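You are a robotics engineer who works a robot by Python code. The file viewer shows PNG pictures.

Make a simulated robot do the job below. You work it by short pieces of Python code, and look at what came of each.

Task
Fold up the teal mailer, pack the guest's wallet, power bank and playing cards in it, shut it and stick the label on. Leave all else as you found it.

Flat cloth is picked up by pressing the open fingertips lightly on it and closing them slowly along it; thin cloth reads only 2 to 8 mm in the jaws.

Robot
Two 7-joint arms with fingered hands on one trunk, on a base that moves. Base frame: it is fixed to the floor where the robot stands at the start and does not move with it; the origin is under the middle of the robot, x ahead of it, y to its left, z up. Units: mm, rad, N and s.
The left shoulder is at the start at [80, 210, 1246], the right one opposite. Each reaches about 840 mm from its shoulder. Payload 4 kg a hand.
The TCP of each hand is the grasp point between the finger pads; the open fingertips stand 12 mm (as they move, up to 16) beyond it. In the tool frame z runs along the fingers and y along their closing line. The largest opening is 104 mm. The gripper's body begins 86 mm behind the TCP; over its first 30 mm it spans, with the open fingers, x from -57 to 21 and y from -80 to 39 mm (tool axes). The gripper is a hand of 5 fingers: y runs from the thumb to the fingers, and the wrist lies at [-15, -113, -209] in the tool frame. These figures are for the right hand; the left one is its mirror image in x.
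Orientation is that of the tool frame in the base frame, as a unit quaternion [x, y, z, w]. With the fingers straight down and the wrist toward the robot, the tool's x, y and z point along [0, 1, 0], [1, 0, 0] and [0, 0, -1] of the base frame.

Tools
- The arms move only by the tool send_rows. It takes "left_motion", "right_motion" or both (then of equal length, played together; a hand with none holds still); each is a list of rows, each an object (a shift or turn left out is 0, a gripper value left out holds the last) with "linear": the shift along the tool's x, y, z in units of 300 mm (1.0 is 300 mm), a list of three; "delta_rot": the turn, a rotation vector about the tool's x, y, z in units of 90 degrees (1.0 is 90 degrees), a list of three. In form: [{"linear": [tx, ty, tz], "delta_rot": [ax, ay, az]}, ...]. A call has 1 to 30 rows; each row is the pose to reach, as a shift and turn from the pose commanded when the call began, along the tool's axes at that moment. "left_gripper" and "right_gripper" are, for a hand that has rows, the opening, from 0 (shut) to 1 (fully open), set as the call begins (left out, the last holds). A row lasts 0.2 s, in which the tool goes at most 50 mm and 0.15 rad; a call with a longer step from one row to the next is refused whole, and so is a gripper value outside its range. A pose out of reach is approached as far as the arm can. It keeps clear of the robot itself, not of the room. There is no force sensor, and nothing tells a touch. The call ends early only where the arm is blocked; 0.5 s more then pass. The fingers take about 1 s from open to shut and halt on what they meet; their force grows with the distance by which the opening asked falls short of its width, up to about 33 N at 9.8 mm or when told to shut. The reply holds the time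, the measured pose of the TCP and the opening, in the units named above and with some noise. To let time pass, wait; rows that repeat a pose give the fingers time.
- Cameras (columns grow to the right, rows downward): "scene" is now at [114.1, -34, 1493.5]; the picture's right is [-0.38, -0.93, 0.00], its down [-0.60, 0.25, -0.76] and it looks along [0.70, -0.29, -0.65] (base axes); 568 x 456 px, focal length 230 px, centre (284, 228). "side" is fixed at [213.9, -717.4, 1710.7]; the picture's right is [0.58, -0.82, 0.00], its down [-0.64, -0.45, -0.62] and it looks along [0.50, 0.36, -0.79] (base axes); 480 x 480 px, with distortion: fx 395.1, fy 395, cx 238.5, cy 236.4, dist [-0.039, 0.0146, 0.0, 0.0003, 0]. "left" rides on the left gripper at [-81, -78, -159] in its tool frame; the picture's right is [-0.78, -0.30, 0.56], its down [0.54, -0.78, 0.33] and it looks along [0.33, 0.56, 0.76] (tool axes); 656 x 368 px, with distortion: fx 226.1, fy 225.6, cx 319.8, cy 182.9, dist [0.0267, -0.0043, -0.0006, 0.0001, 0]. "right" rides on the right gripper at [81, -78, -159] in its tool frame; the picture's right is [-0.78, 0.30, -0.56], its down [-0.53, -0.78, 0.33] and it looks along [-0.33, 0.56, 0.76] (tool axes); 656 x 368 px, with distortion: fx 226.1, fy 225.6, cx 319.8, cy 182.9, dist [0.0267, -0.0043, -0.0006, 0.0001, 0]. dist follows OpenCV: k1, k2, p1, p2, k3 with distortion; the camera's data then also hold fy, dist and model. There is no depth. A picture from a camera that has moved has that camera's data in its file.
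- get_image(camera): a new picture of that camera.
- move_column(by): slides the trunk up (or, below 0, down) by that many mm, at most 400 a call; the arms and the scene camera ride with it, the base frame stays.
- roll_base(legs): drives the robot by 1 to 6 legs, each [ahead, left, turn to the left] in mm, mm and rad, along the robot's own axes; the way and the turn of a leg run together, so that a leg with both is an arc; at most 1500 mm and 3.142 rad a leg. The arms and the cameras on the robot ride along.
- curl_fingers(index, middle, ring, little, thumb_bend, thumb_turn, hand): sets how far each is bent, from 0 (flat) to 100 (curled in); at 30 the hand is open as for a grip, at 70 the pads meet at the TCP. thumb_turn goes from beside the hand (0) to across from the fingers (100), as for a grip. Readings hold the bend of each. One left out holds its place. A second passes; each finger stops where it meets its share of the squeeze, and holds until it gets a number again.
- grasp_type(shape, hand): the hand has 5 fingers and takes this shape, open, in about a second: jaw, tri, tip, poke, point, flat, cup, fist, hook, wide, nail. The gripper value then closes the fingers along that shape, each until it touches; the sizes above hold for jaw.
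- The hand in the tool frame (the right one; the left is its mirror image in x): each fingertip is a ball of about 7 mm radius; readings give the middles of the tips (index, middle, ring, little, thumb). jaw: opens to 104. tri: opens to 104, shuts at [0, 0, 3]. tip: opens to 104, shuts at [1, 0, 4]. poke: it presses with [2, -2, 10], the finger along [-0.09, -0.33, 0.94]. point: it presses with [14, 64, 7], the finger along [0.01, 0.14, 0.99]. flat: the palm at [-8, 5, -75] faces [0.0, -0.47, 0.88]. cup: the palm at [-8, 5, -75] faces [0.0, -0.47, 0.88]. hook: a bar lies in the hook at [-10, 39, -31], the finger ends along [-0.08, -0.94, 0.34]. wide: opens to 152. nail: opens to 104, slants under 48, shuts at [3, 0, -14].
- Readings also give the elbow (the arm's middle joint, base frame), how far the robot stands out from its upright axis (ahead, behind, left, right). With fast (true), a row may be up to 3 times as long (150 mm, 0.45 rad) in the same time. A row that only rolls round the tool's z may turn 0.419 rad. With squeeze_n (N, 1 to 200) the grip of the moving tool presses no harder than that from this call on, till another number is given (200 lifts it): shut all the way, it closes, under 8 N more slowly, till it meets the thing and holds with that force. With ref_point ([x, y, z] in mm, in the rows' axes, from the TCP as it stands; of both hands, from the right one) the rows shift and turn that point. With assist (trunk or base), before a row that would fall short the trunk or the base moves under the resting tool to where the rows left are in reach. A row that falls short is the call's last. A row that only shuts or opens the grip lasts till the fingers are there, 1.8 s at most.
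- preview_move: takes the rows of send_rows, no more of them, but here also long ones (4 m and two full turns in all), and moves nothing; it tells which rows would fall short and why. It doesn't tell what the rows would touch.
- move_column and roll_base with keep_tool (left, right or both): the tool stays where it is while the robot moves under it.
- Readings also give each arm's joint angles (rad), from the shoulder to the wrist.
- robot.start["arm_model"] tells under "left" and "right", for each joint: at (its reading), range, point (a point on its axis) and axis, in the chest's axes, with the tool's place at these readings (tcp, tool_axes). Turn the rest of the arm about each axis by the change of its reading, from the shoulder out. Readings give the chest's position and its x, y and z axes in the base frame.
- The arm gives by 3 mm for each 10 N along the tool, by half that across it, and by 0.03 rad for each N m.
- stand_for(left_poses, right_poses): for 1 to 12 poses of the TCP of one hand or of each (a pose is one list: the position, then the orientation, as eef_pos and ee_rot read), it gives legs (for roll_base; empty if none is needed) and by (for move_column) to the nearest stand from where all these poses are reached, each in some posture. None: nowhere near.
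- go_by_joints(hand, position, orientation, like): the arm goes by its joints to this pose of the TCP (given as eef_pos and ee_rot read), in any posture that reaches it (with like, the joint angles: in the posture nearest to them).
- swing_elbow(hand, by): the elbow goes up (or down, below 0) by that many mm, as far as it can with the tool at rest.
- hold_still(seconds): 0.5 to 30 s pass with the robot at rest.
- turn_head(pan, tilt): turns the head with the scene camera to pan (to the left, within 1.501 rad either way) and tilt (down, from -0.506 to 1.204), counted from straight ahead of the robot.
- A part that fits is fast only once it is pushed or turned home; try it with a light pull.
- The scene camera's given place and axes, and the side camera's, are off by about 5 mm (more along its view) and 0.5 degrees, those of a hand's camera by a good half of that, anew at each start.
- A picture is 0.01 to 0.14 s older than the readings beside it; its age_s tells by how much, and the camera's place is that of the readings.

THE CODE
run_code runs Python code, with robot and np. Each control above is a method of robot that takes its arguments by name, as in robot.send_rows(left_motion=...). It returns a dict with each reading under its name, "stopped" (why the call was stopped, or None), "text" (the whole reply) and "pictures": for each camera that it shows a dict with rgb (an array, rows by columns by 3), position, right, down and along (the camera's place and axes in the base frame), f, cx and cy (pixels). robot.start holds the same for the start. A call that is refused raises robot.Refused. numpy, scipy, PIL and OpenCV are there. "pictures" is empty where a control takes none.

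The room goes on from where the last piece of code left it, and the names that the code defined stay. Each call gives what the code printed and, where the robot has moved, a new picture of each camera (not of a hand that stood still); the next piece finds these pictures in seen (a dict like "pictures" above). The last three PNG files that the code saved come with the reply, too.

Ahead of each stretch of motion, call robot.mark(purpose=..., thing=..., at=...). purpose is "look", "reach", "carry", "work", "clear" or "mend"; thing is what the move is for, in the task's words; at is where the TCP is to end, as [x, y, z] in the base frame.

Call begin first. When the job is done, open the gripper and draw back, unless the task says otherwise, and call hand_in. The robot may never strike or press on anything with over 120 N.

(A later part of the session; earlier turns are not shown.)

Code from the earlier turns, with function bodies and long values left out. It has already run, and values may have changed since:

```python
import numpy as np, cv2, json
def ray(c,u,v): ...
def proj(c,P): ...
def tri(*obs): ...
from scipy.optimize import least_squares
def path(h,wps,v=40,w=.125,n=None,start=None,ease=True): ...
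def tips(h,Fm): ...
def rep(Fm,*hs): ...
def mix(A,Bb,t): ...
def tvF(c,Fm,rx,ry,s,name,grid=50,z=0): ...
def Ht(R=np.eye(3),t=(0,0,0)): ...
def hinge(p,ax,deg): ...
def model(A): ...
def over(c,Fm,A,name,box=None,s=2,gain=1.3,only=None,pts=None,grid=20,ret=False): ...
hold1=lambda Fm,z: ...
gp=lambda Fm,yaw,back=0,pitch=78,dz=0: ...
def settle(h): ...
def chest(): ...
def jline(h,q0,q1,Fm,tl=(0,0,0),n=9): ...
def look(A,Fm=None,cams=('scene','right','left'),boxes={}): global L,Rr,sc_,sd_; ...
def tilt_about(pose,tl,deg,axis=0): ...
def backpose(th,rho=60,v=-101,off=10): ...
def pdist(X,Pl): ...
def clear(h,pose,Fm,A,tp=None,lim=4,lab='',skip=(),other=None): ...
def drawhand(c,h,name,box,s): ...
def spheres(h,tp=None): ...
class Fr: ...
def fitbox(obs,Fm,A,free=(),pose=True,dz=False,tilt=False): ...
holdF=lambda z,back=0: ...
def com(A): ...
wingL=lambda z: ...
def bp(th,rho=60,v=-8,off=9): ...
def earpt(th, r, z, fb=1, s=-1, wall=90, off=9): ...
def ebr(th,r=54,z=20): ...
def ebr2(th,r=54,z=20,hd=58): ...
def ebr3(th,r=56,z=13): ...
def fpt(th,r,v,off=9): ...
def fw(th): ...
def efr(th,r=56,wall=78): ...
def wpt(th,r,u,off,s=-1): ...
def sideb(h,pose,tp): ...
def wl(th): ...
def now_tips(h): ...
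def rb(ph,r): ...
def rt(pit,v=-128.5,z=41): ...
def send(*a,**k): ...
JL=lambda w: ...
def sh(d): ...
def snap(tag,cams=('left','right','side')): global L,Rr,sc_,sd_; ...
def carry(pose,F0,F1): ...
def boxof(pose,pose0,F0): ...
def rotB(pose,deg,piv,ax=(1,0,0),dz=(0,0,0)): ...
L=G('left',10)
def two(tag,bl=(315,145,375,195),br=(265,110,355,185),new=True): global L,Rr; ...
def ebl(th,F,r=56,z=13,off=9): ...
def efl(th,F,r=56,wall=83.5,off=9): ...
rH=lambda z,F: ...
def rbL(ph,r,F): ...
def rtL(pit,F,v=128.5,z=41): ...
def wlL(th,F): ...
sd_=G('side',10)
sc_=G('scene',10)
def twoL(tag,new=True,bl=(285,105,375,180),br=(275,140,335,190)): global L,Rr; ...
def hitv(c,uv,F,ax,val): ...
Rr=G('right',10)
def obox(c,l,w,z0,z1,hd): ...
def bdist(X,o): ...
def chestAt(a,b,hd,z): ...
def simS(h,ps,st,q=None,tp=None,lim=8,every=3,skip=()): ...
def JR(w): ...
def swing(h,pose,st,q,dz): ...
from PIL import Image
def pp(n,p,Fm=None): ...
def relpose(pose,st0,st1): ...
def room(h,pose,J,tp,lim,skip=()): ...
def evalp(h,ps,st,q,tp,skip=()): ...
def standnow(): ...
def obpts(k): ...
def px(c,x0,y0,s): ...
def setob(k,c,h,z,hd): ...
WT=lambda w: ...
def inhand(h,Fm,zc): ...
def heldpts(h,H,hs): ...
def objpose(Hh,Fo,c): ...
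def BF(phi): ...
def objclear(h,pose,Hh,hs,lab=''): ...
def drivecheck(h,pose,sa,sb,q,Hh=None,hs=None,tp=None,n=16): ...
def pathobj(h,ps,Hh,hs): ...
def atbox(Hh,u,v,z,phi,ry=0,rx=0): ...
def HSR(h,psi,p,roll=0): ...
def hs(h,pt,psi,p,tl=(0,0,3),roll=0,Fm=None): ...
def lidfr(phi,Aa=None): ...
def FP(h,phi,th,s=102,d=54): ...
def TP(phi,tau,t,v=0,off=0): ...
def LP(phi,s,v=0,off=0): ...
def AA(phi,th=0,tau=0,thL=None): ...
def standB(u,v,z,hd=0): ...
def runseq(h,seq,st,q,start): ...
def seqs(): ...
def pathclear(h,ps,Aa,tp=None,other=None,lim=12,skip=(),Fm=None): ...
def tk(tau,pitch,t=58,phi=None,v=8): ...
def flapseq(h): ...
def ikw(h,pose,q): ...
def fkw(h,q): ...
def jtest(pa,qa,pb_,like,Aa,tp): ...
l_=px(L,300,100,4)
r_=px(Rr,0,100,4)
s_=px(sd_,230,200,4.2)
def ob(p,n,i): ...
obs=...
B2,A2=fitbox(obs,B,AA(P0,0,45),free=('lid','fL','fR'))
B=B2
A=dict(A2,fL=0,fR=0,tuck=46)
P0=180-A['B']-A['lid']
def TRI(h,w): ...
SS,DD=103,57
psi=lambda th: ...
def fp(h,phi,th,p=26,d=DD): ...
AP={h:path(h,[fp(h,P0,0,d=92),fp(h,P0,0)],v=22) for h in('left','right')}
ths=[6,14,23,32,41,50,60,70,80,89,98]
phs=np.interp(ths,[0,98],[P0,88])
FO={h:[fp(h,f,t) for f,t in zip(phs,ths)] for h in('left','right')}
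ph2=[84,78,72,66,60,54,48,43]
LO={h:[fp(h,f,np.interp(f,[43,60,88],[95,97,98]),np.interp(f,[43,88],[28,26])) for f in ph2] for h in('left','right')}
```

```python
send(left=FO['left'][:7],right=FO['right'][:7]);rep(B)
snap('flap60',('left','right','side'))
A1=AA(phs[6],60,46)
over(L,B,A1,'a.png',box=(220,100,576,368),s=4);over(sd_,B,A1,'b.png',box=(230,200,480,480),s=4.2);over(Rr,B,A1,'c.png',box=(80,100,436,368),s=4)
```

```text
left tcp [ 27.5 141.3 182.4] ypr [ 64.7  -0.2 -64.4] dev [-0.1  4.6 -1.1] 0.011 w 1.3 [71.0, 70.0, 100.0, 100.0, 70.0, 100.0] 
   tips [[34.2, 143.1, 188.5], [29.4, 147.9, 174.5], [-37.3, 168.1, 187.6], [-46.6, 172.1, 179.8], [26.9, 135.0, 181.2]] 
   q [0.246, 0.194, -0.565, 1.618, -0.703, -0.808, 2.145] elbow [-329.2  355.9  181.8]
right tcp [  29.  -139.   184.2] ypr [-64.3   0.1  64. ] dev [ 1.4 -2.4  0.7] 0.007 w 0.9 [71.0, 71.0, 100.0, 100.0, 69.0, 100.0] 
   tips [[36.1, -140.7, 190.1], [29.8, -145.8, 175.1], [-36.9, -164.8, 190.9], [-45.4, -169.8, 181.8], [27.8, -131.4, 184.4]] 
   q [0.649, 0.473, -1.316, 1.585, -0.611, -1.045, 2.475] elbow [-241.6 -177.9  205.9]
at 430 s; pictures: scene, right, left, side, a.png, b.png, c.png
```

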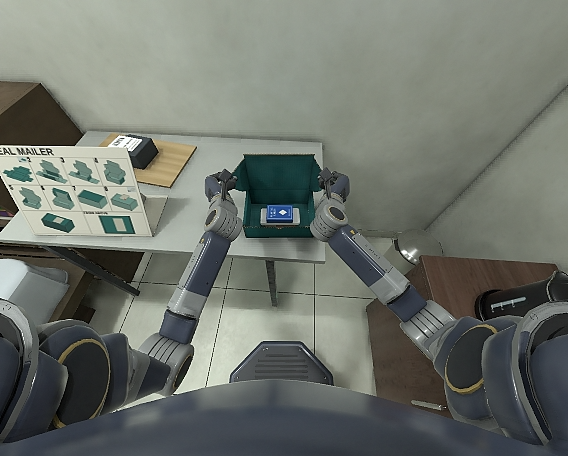

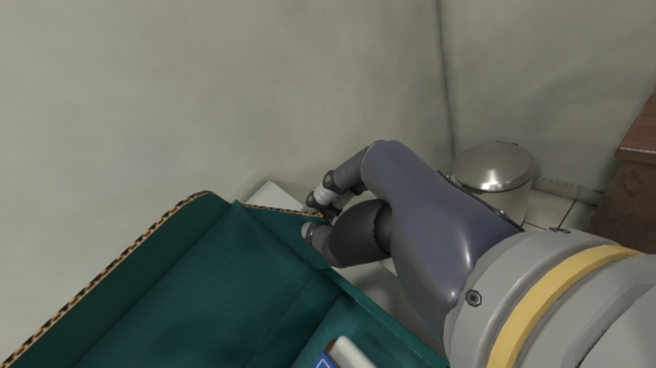

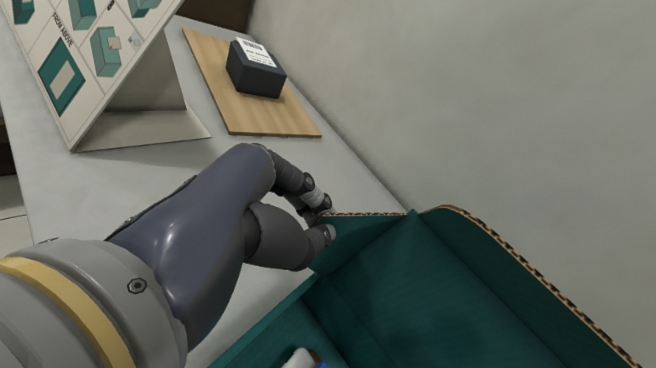

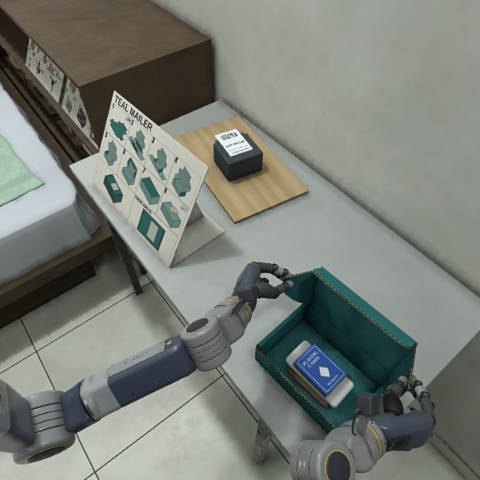

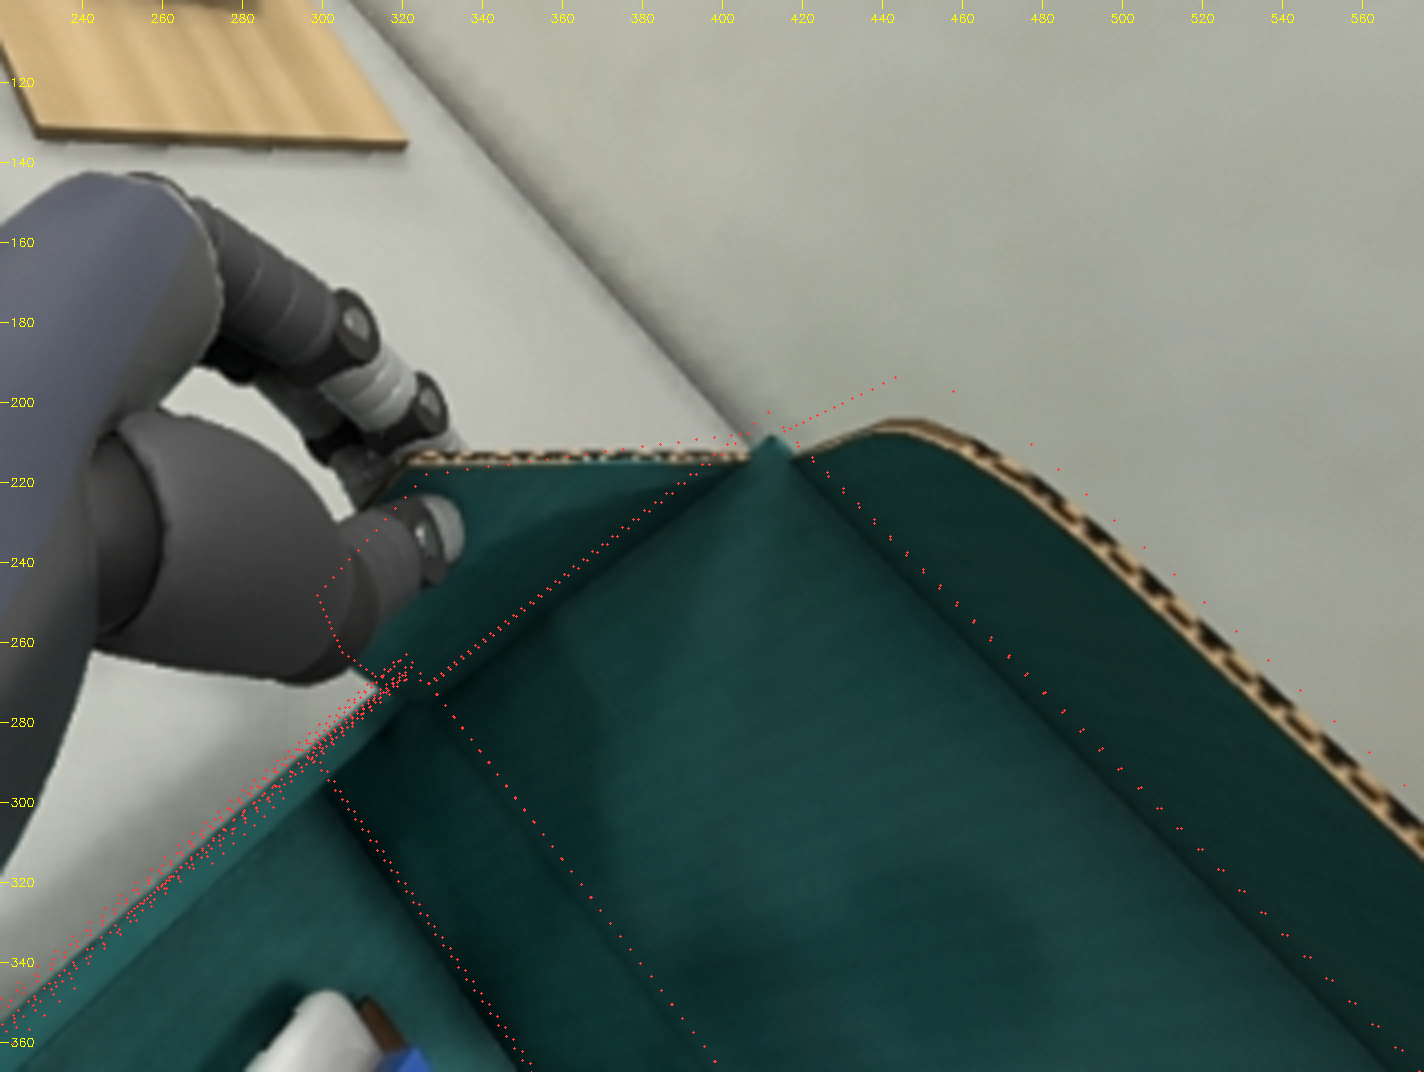

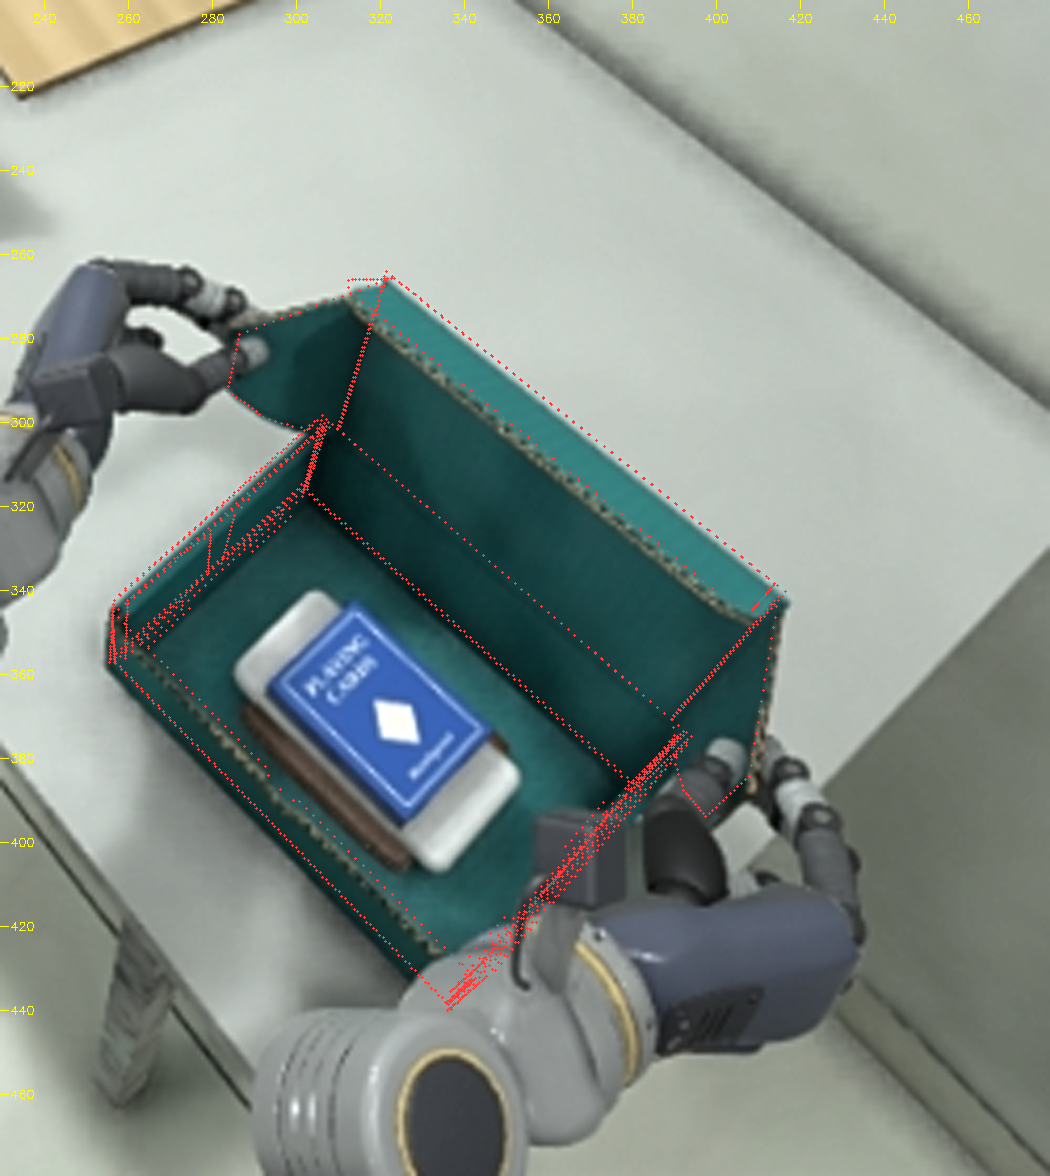

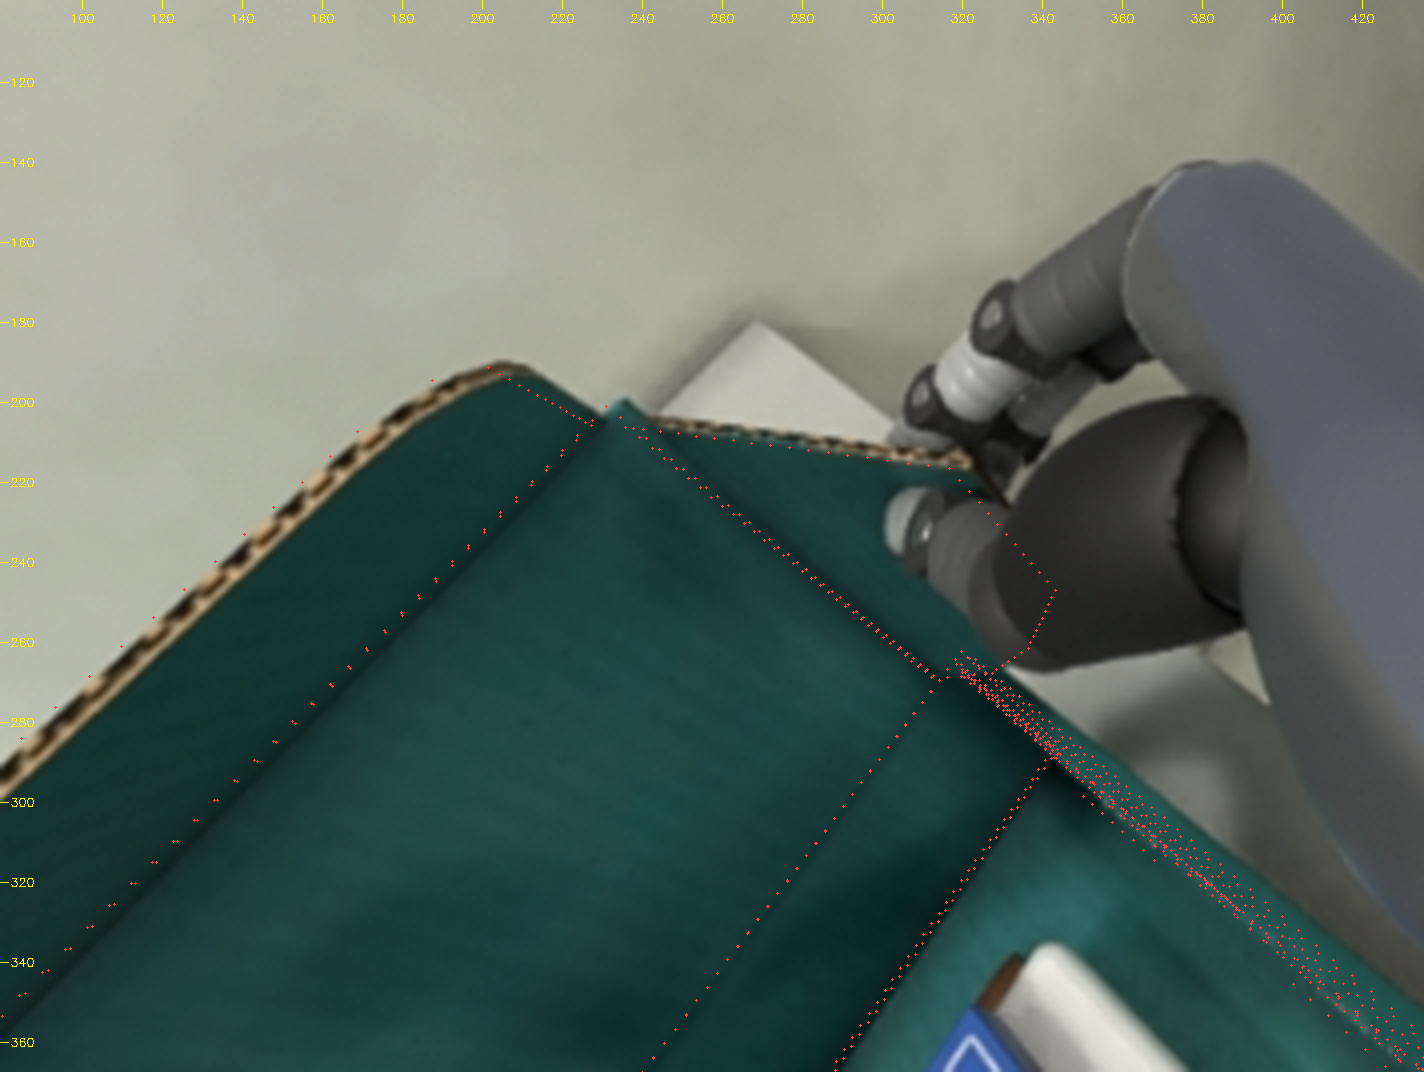

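```python
ths2=[69,78,87,95,100];phs2=np.interp(ths2,[60,100],[phs[6],88])
FO2={h:[fp(h,f,t) for f,t in zip(phs2,ths2)] for h in('left','right')}
send(left=FO2['left'],right=FO2['right'],squeeze_n=16);rep(B)
snap('flap98',('left','right','side','scene'))
A1=AA(88,96,46)
over(L,B,A1,'a.png',box=(220,100,576,368),s=4);over(sd_,B,A1,'b.png',box=(230,200,480,480),s=4.2);over(Rr,B,A1,'c.png',box=(80,100,436,368),s=4)
```

```text
left tcp [ 14.5 104.3 181.6] ypr [ 66.6  -0.3 -64.3] dev [-2.1  6.1  0.4] 0.025 w 2.7 [70.0, 71.0, 100.0, 100.0, 69.0, 100.0] 
   tips [[23.6, 108.5, 188.6], [15.1, 110.9, 172.6], [-51.1, 129.1, 186.9], [-60.5, 132.8, 179.2], [14.8, 94.5, 182.9]] 
   q [0.136, 0.208, -0.602, 1.604, -0.822, -0.942, 2.297] elbow [-320.7  356.6  181.9]
right tcp [  16.4 -106.7  182.9] ypr [-65.7   0.7  63.9] dev [-0.2 -8.4  1.6] 0.024 w 2.9 [69.0, 71.0, 100.0, 100.0, 69.0, 100.0] 
   tips [[26.2, -110.6, 188.6], [16.1, -113.1, 173.6], [-50.3, -130.2, 189.7], [-59.0, -134.9, 180.6], [15.8, -97.3, 185.3]] 
   q [0.494, 0.48, -1.293, 1.56, -0.668, -1.182, 2.56] elbow [-222.6 -160.2  208.1]
at 431 s; pictures: scene, right, left, side, a.png, b.png, c.png
```

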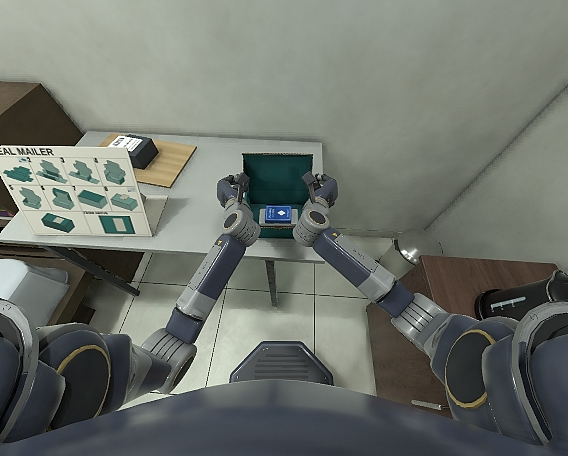

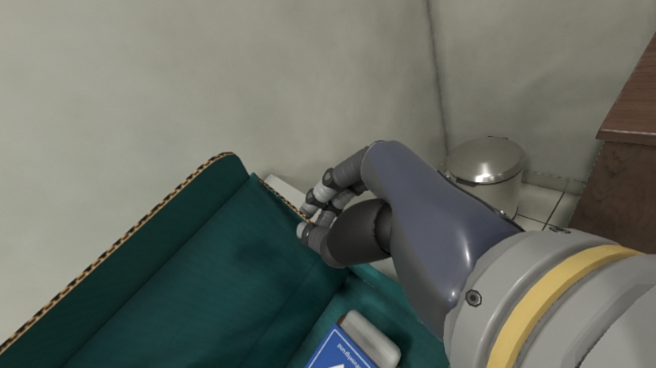

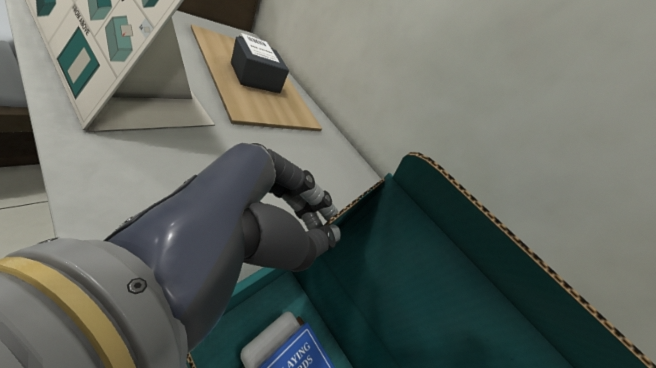

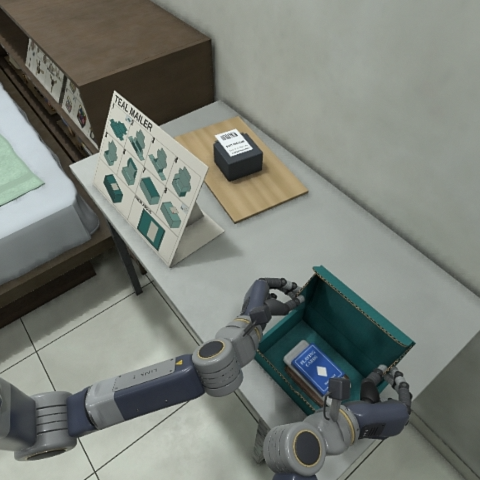

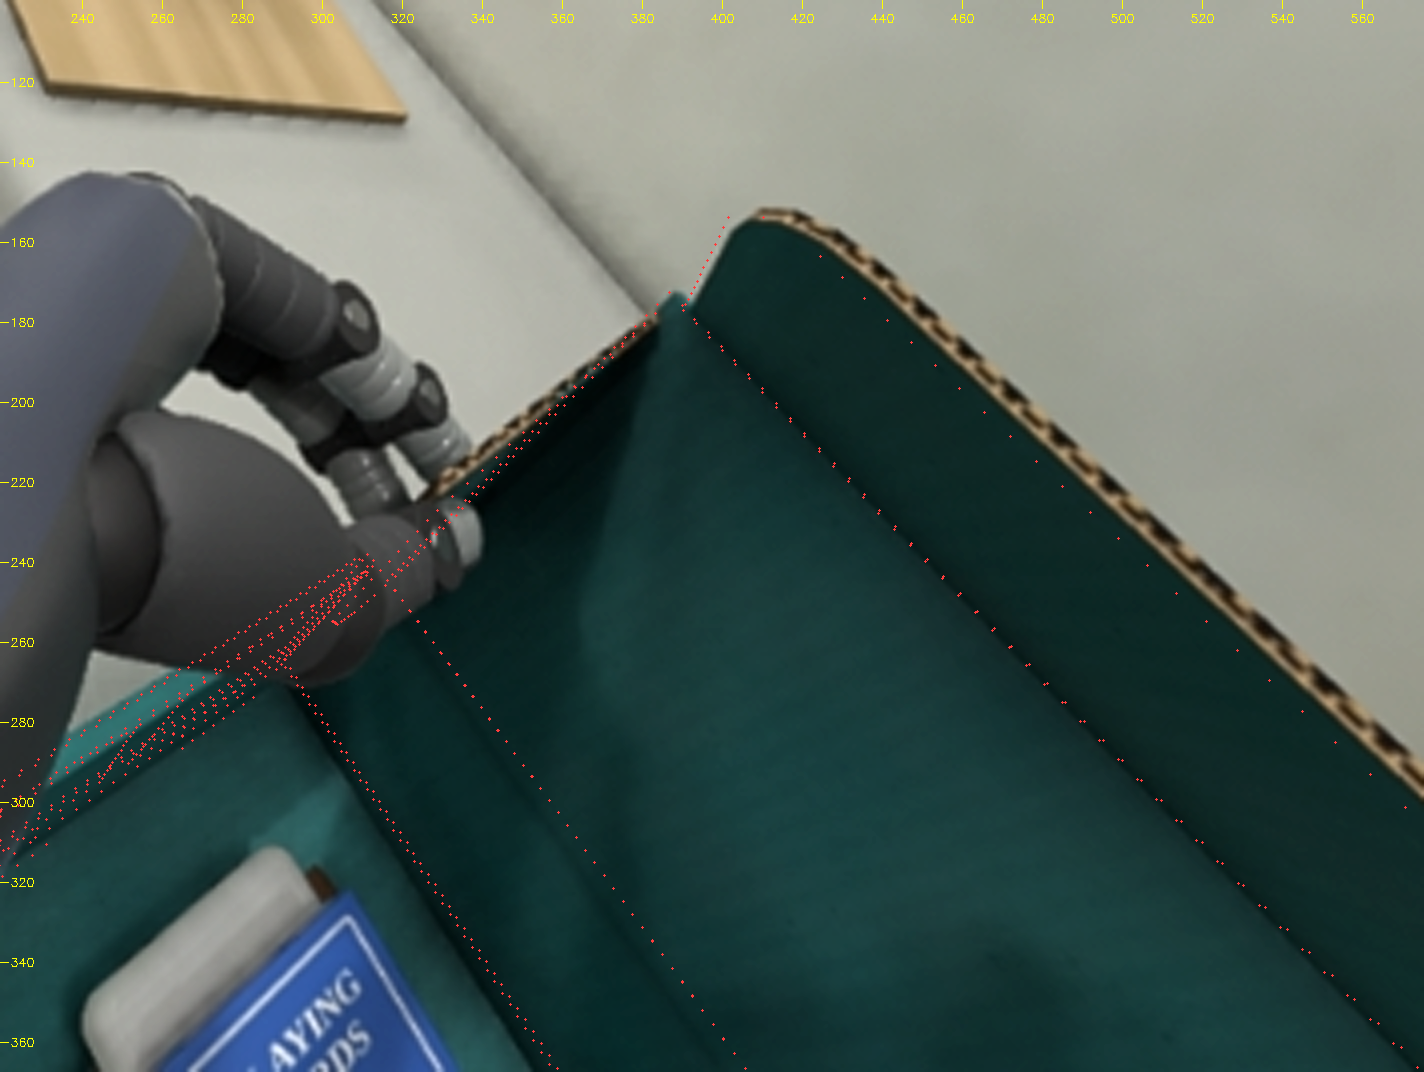

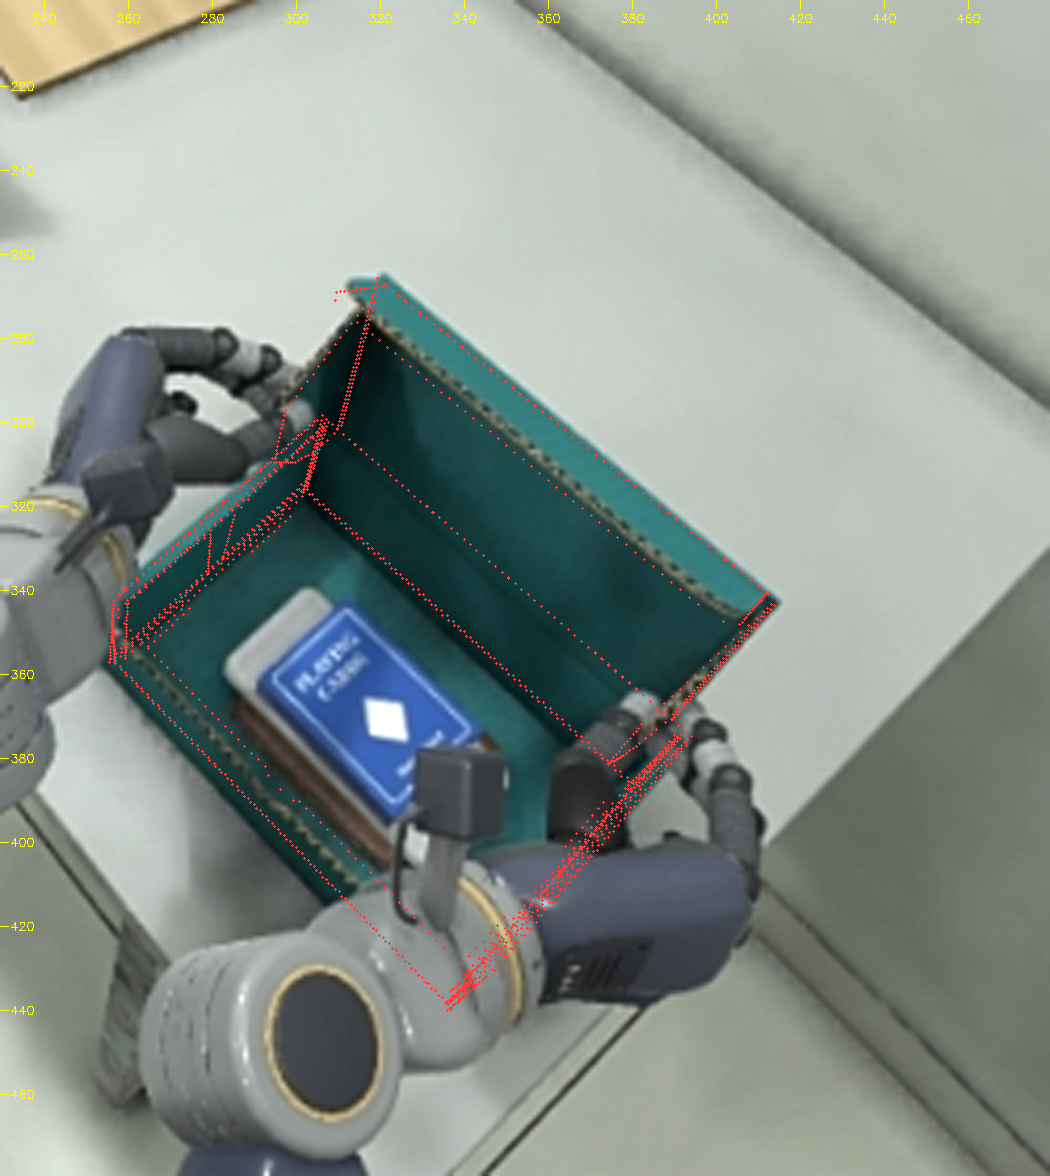

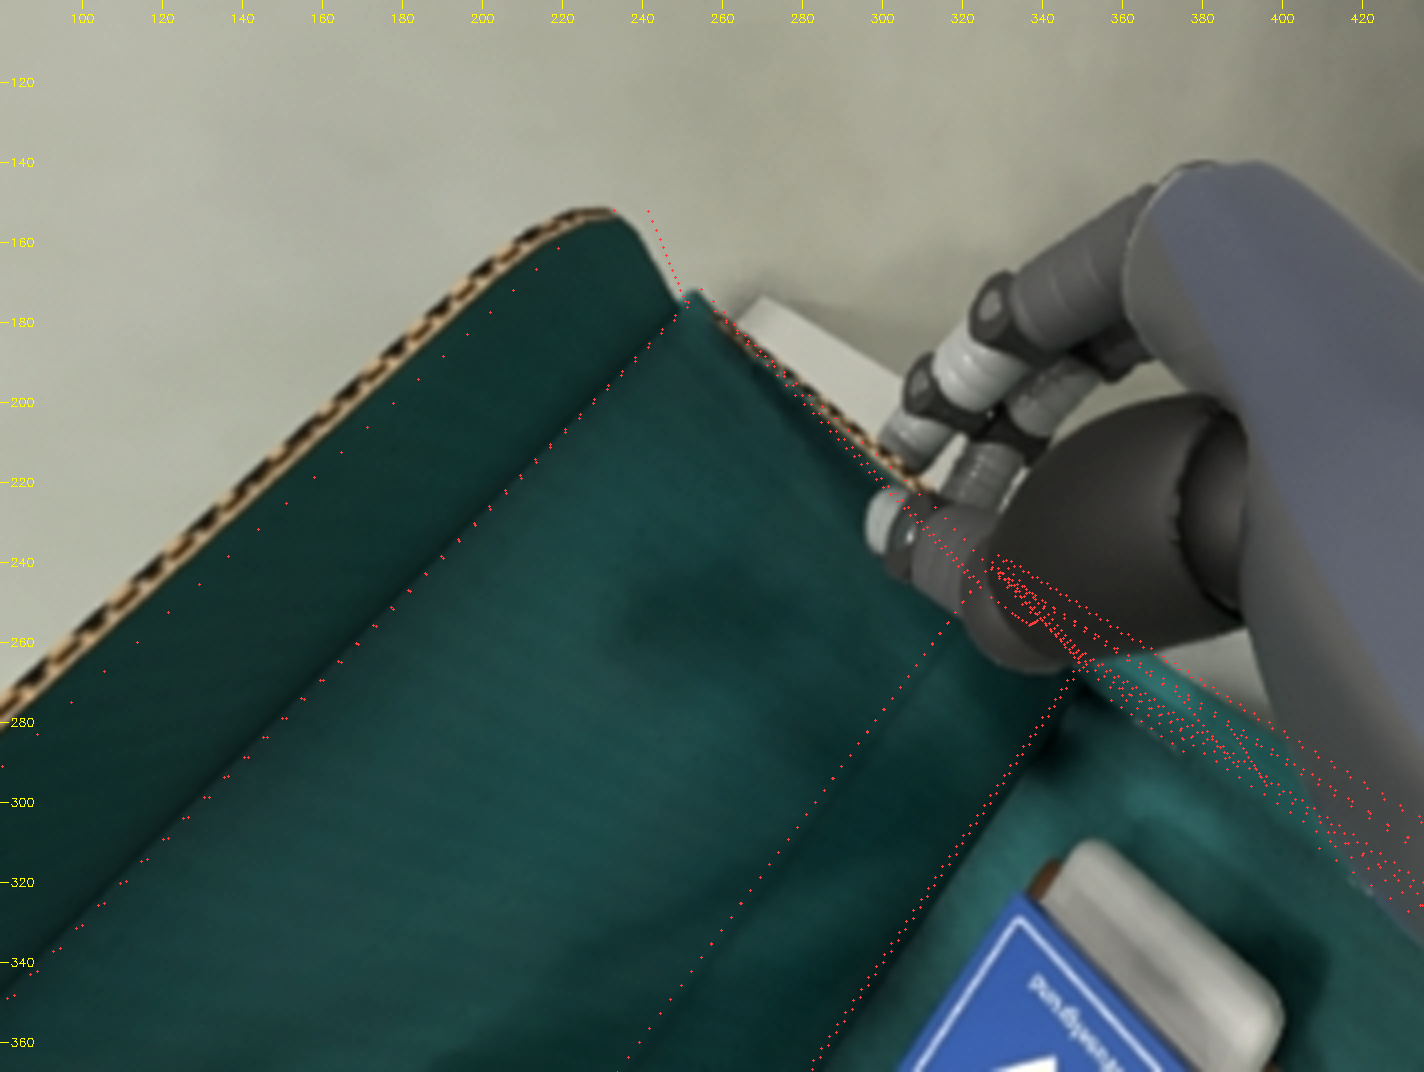

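```python
over(sd_,B,None,'a.png',box=(245,255,425,435),s=7,grid=10,gain=1.7);over(sc_,B,None,'b.png',box=(225,140,335,250),s=10,grid=10,gain=1.7);
im=np.hstack([over(L,B,None,'',box=(220,150,420,368),s=3.5,gain=2.4,ret=True),over(Rr,B,None,'',box=(220,150,420,368),s=3.5,gain=2.4,ret=True)]);Image.fromarray(im).save('c.png')
```

```text
at 431 s; pictures: a.png, b.png, c.png
```

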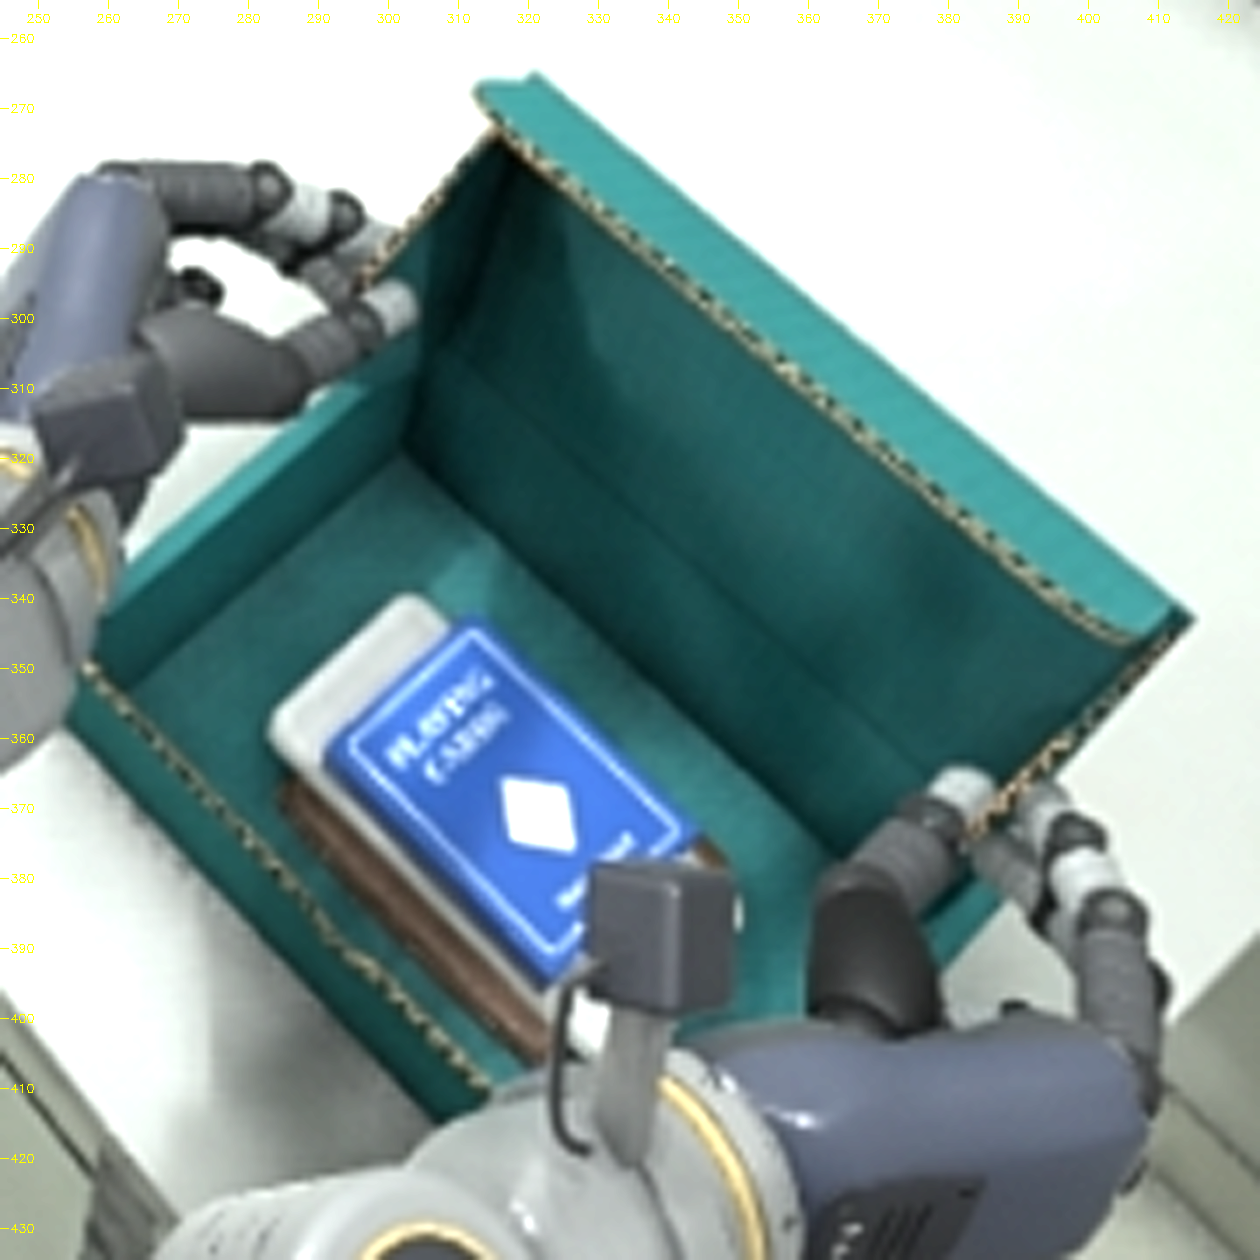

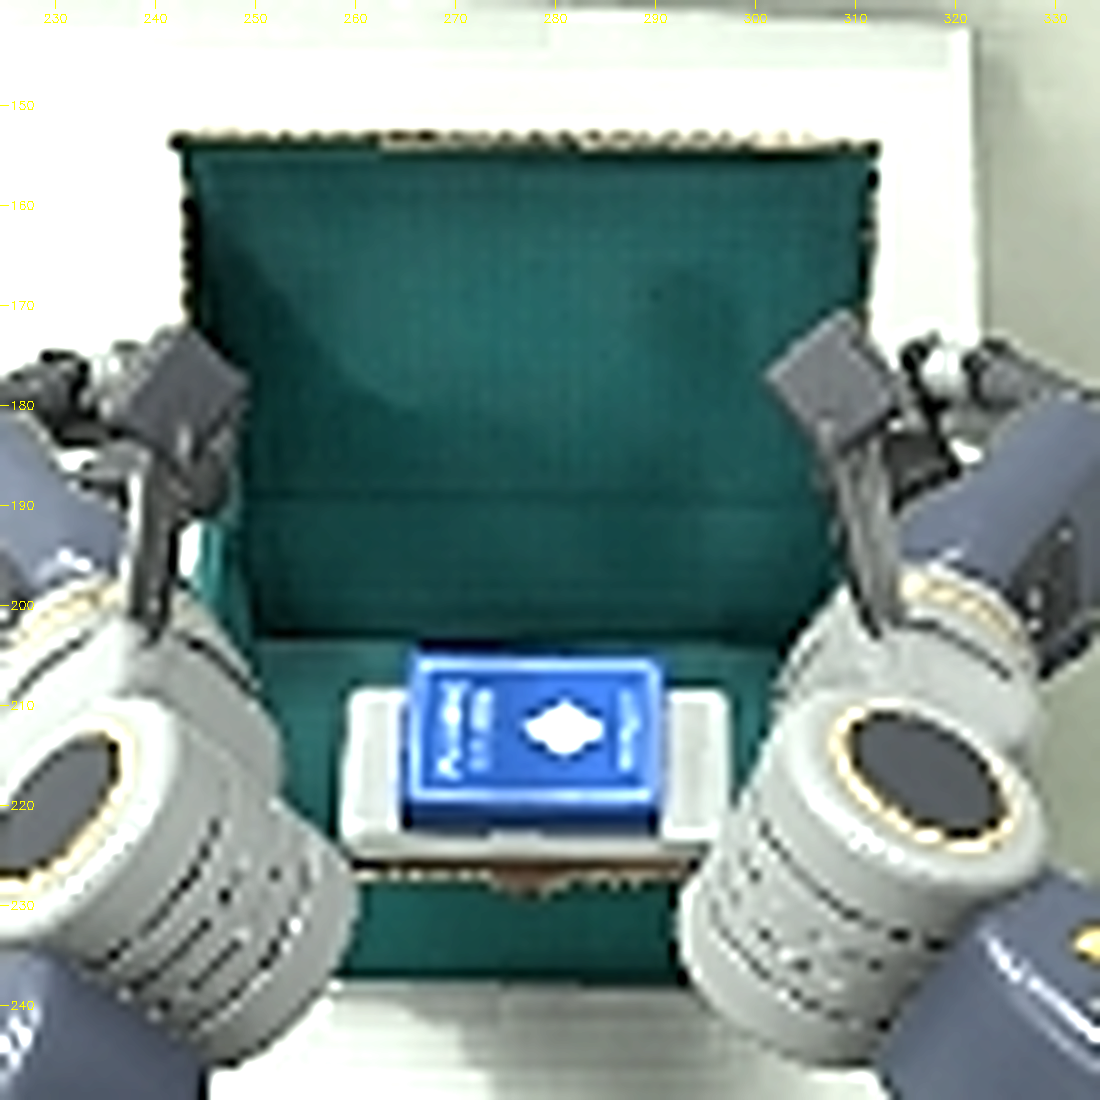

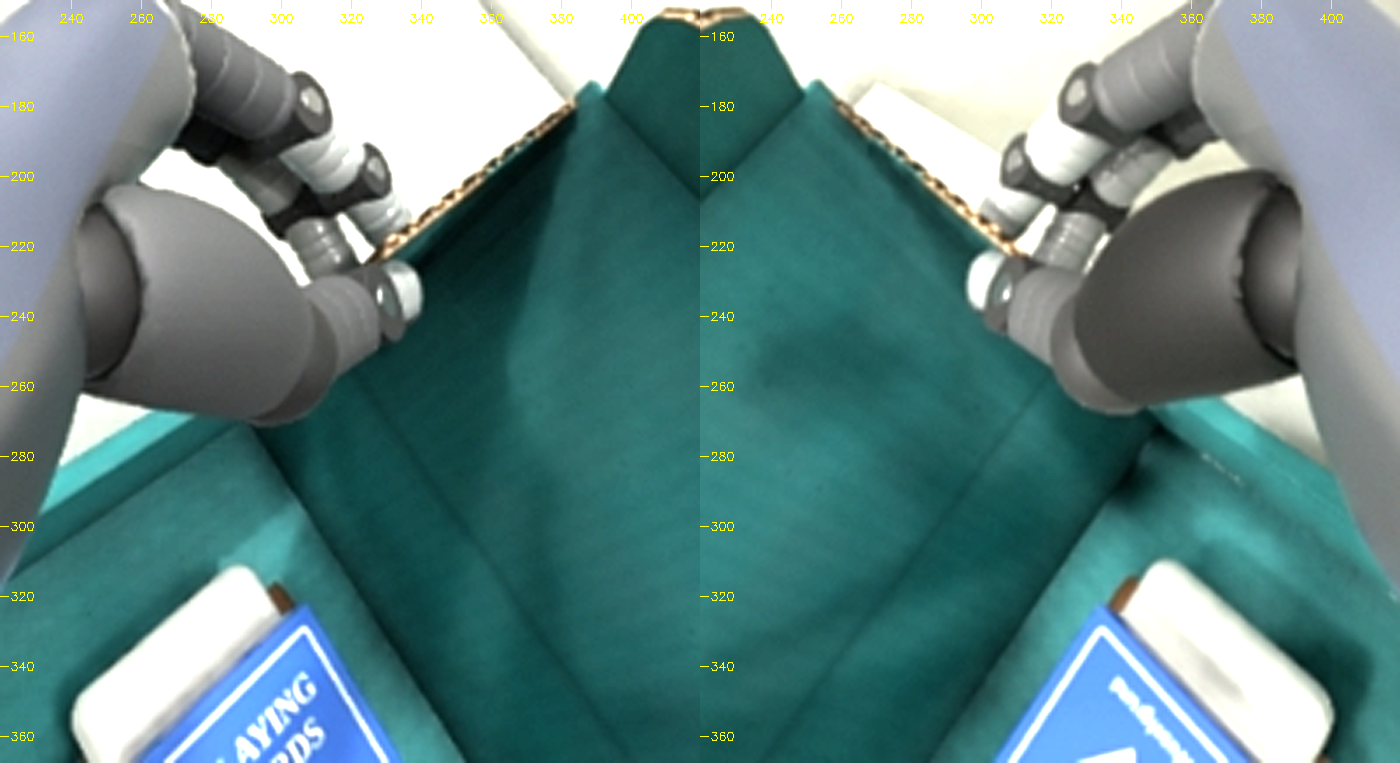

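```python
def fitl(obs,Fm,Aa,free=(),tilt=False):
    free=list(free)
    def mk(x):
        F_=Fr(Fm.a+x[0],Fm.b+x[1],Fm.phi+x[2],Fm.z+x[3],Fm.rx+x[4],Fm.ry+x[5]);A_=dict(Aa);A_.update({k:Aa.get(k,0)+x[6+i] for i,k in enumerate(free)});return F_,A_
    def rs(x):
        F_,A_=mk(x);M=model(A_);o=[]
        for p,g in obs:
            P_=np.array([M[g[0]][i] for i in g[1:]]) if isinstance(g[0],str) else np.array(g,float);W=F_.w(P_);c0,r0=ray(*p)
            if len(W)==1: o+=list(proj(p[0],W)[0]-p[1:])
            else:
                n=np.cross(W[0]-c0,W[1]-c0);o.append(p[0]['f']*(r0@n)/np.linalg.norm(n))
        return np.r_[o,x[:3]*.003,x[3:6]*(.3 if tilt else 30),x[6:]*.01]
    s=least_squares(rs,np.zeros(6+len(free)));F_,A_=mk(s.x)
    print(F_,{k:round(float(A_[k]),1) for k in free},'phi %.1f'%(180-A_['B']-A_['lid']),'res',np.round(s.fun[:-6-len(free)],1).tolist());return F_,A_
s_=px(sd_,245,255,7);l_=px(L,220,150,3.5);r_=px(Rr,220,150,3.5)
FLb=[(75.3,-100,0),(75.3,100,0)];FB=[(-77.7,-100,-2),(-77.7,100,-2)];LW=[(-70,118.7,79.5),(70,118.7,79.5)];RW=[(-70,-118.7,79.5),(70,-118.7,79.5)]
obs=[(s_(537,73),('lid',2)),(s_(1193,617),('lid',1)),(s_(400,455),[(75.3,109.5,0)]),(s_(600,640),FLb),(s_(830,862),FLb),(s_(560,455),('lid',0,3)),(s_(880,732),('lid',0,3)),(s_(100,762),FB),(s_(430,1108),FB),(s_(120,705),('F',1,7)),(s_(480,1080),('F',1,7)),(s_(130,560),LW),(s_(300,418),LW),
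(s_(490,135),('fL',5,6)),(s_(365,275),('fL',5,6)),(s_(1160,650),('fR',5,6)),(s_(975,835),('fR',5,6)),
(l_(593,83),('lid',2)),(l_(570,107),('fL',5,6)),(l_(385,252),('fL',5,6)),(l_(370,395),('lid',0,3)),(l_(600,730),('lid',0,3)),(l_(270,450),FLb),(l_(460,750),FLb),
(r_(117,81),('lid',1)),(r_(138,102),('fR',5,6)),(r_(320,252),('fR',5,6)),(r_(330,405),('lid',0,3)),(r_(80,735),('lid',0,3)),(r_(430,450),FLb),(r_(240,745),FLb)]
B3,A3=fitl(obs,B,AA(90,93,44),('lid','fL','fR','B','F'))
B4,A4=fitl(obs,B,AA(90,93,44),('lid','fL','fR','B','F'),True)
print(B.l(B3.o),tips('left',B3)[[0,1,4]],tips('right',B3)[[0,1,4]])
over(sd_,B3,A3,'a.png',box=(245,255,425,435),s=7,grid=10,gain=1.7)
```

```text
Fr(152.8,170.3,3.5,z-0.0,rx-0.0,ry0.0) {'lid': -1.0, 'fL': 94.0, 'fR': 94.1, 'B': 89.5, 'F': 83.1} phi 91.6 res [-0.6, -0.1, 0.2, -0.6, 0.7, -1.0, -1.2, -2.2, -1.3, -0.6, -0.2, -0.0, 0.1, -0.1, -0.7, -0.1, -0.3, -0.9, 0.7, 1.1, -0.3, -1.6, 0.7, 0.3, 0.2, -1.5, 0.6, -0.4, 1.1, -1.3, -0.5, -0.5, 0.8, 1.8, 2.6, 0.7]
Fr(153.2,170.4,3.5,z-0.4,rx0.0,ry0.5) {'lid': -1.0, 'fL': 93.8, 'fR': 93.9, 'B': 89.8, 'F': 82.3} phi 91.3 res [-0.2, -0.2, 0.4, -0.8, 0.7, -0.9, -1.2, -2.2, -1.4, -0.6, -0.4, -0.3, 0.1, -0.1, -0.7, -0.1, -0.4, -1.0, 0.7, 1.0, -0.4, -1.2, 0.5, 0.4, 0.2, -1.4, 0.7, -0.3, 1.2, -0.8, -0.2, -0.5, 0.8, 1.8, 2.7, 0.8]
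[-5.1  0.8 -0. ] [[ 27.6 108.  188.6]
 [ 19.2 110.3 172.6]
 [ 19.   93.9 182.9]] [[  32.3 -111.1  188.6]
 [  22.3 -113.6  173.6]
 [  21.8  -97.9  185.3]]
at 431 s; pictures: a.png
```

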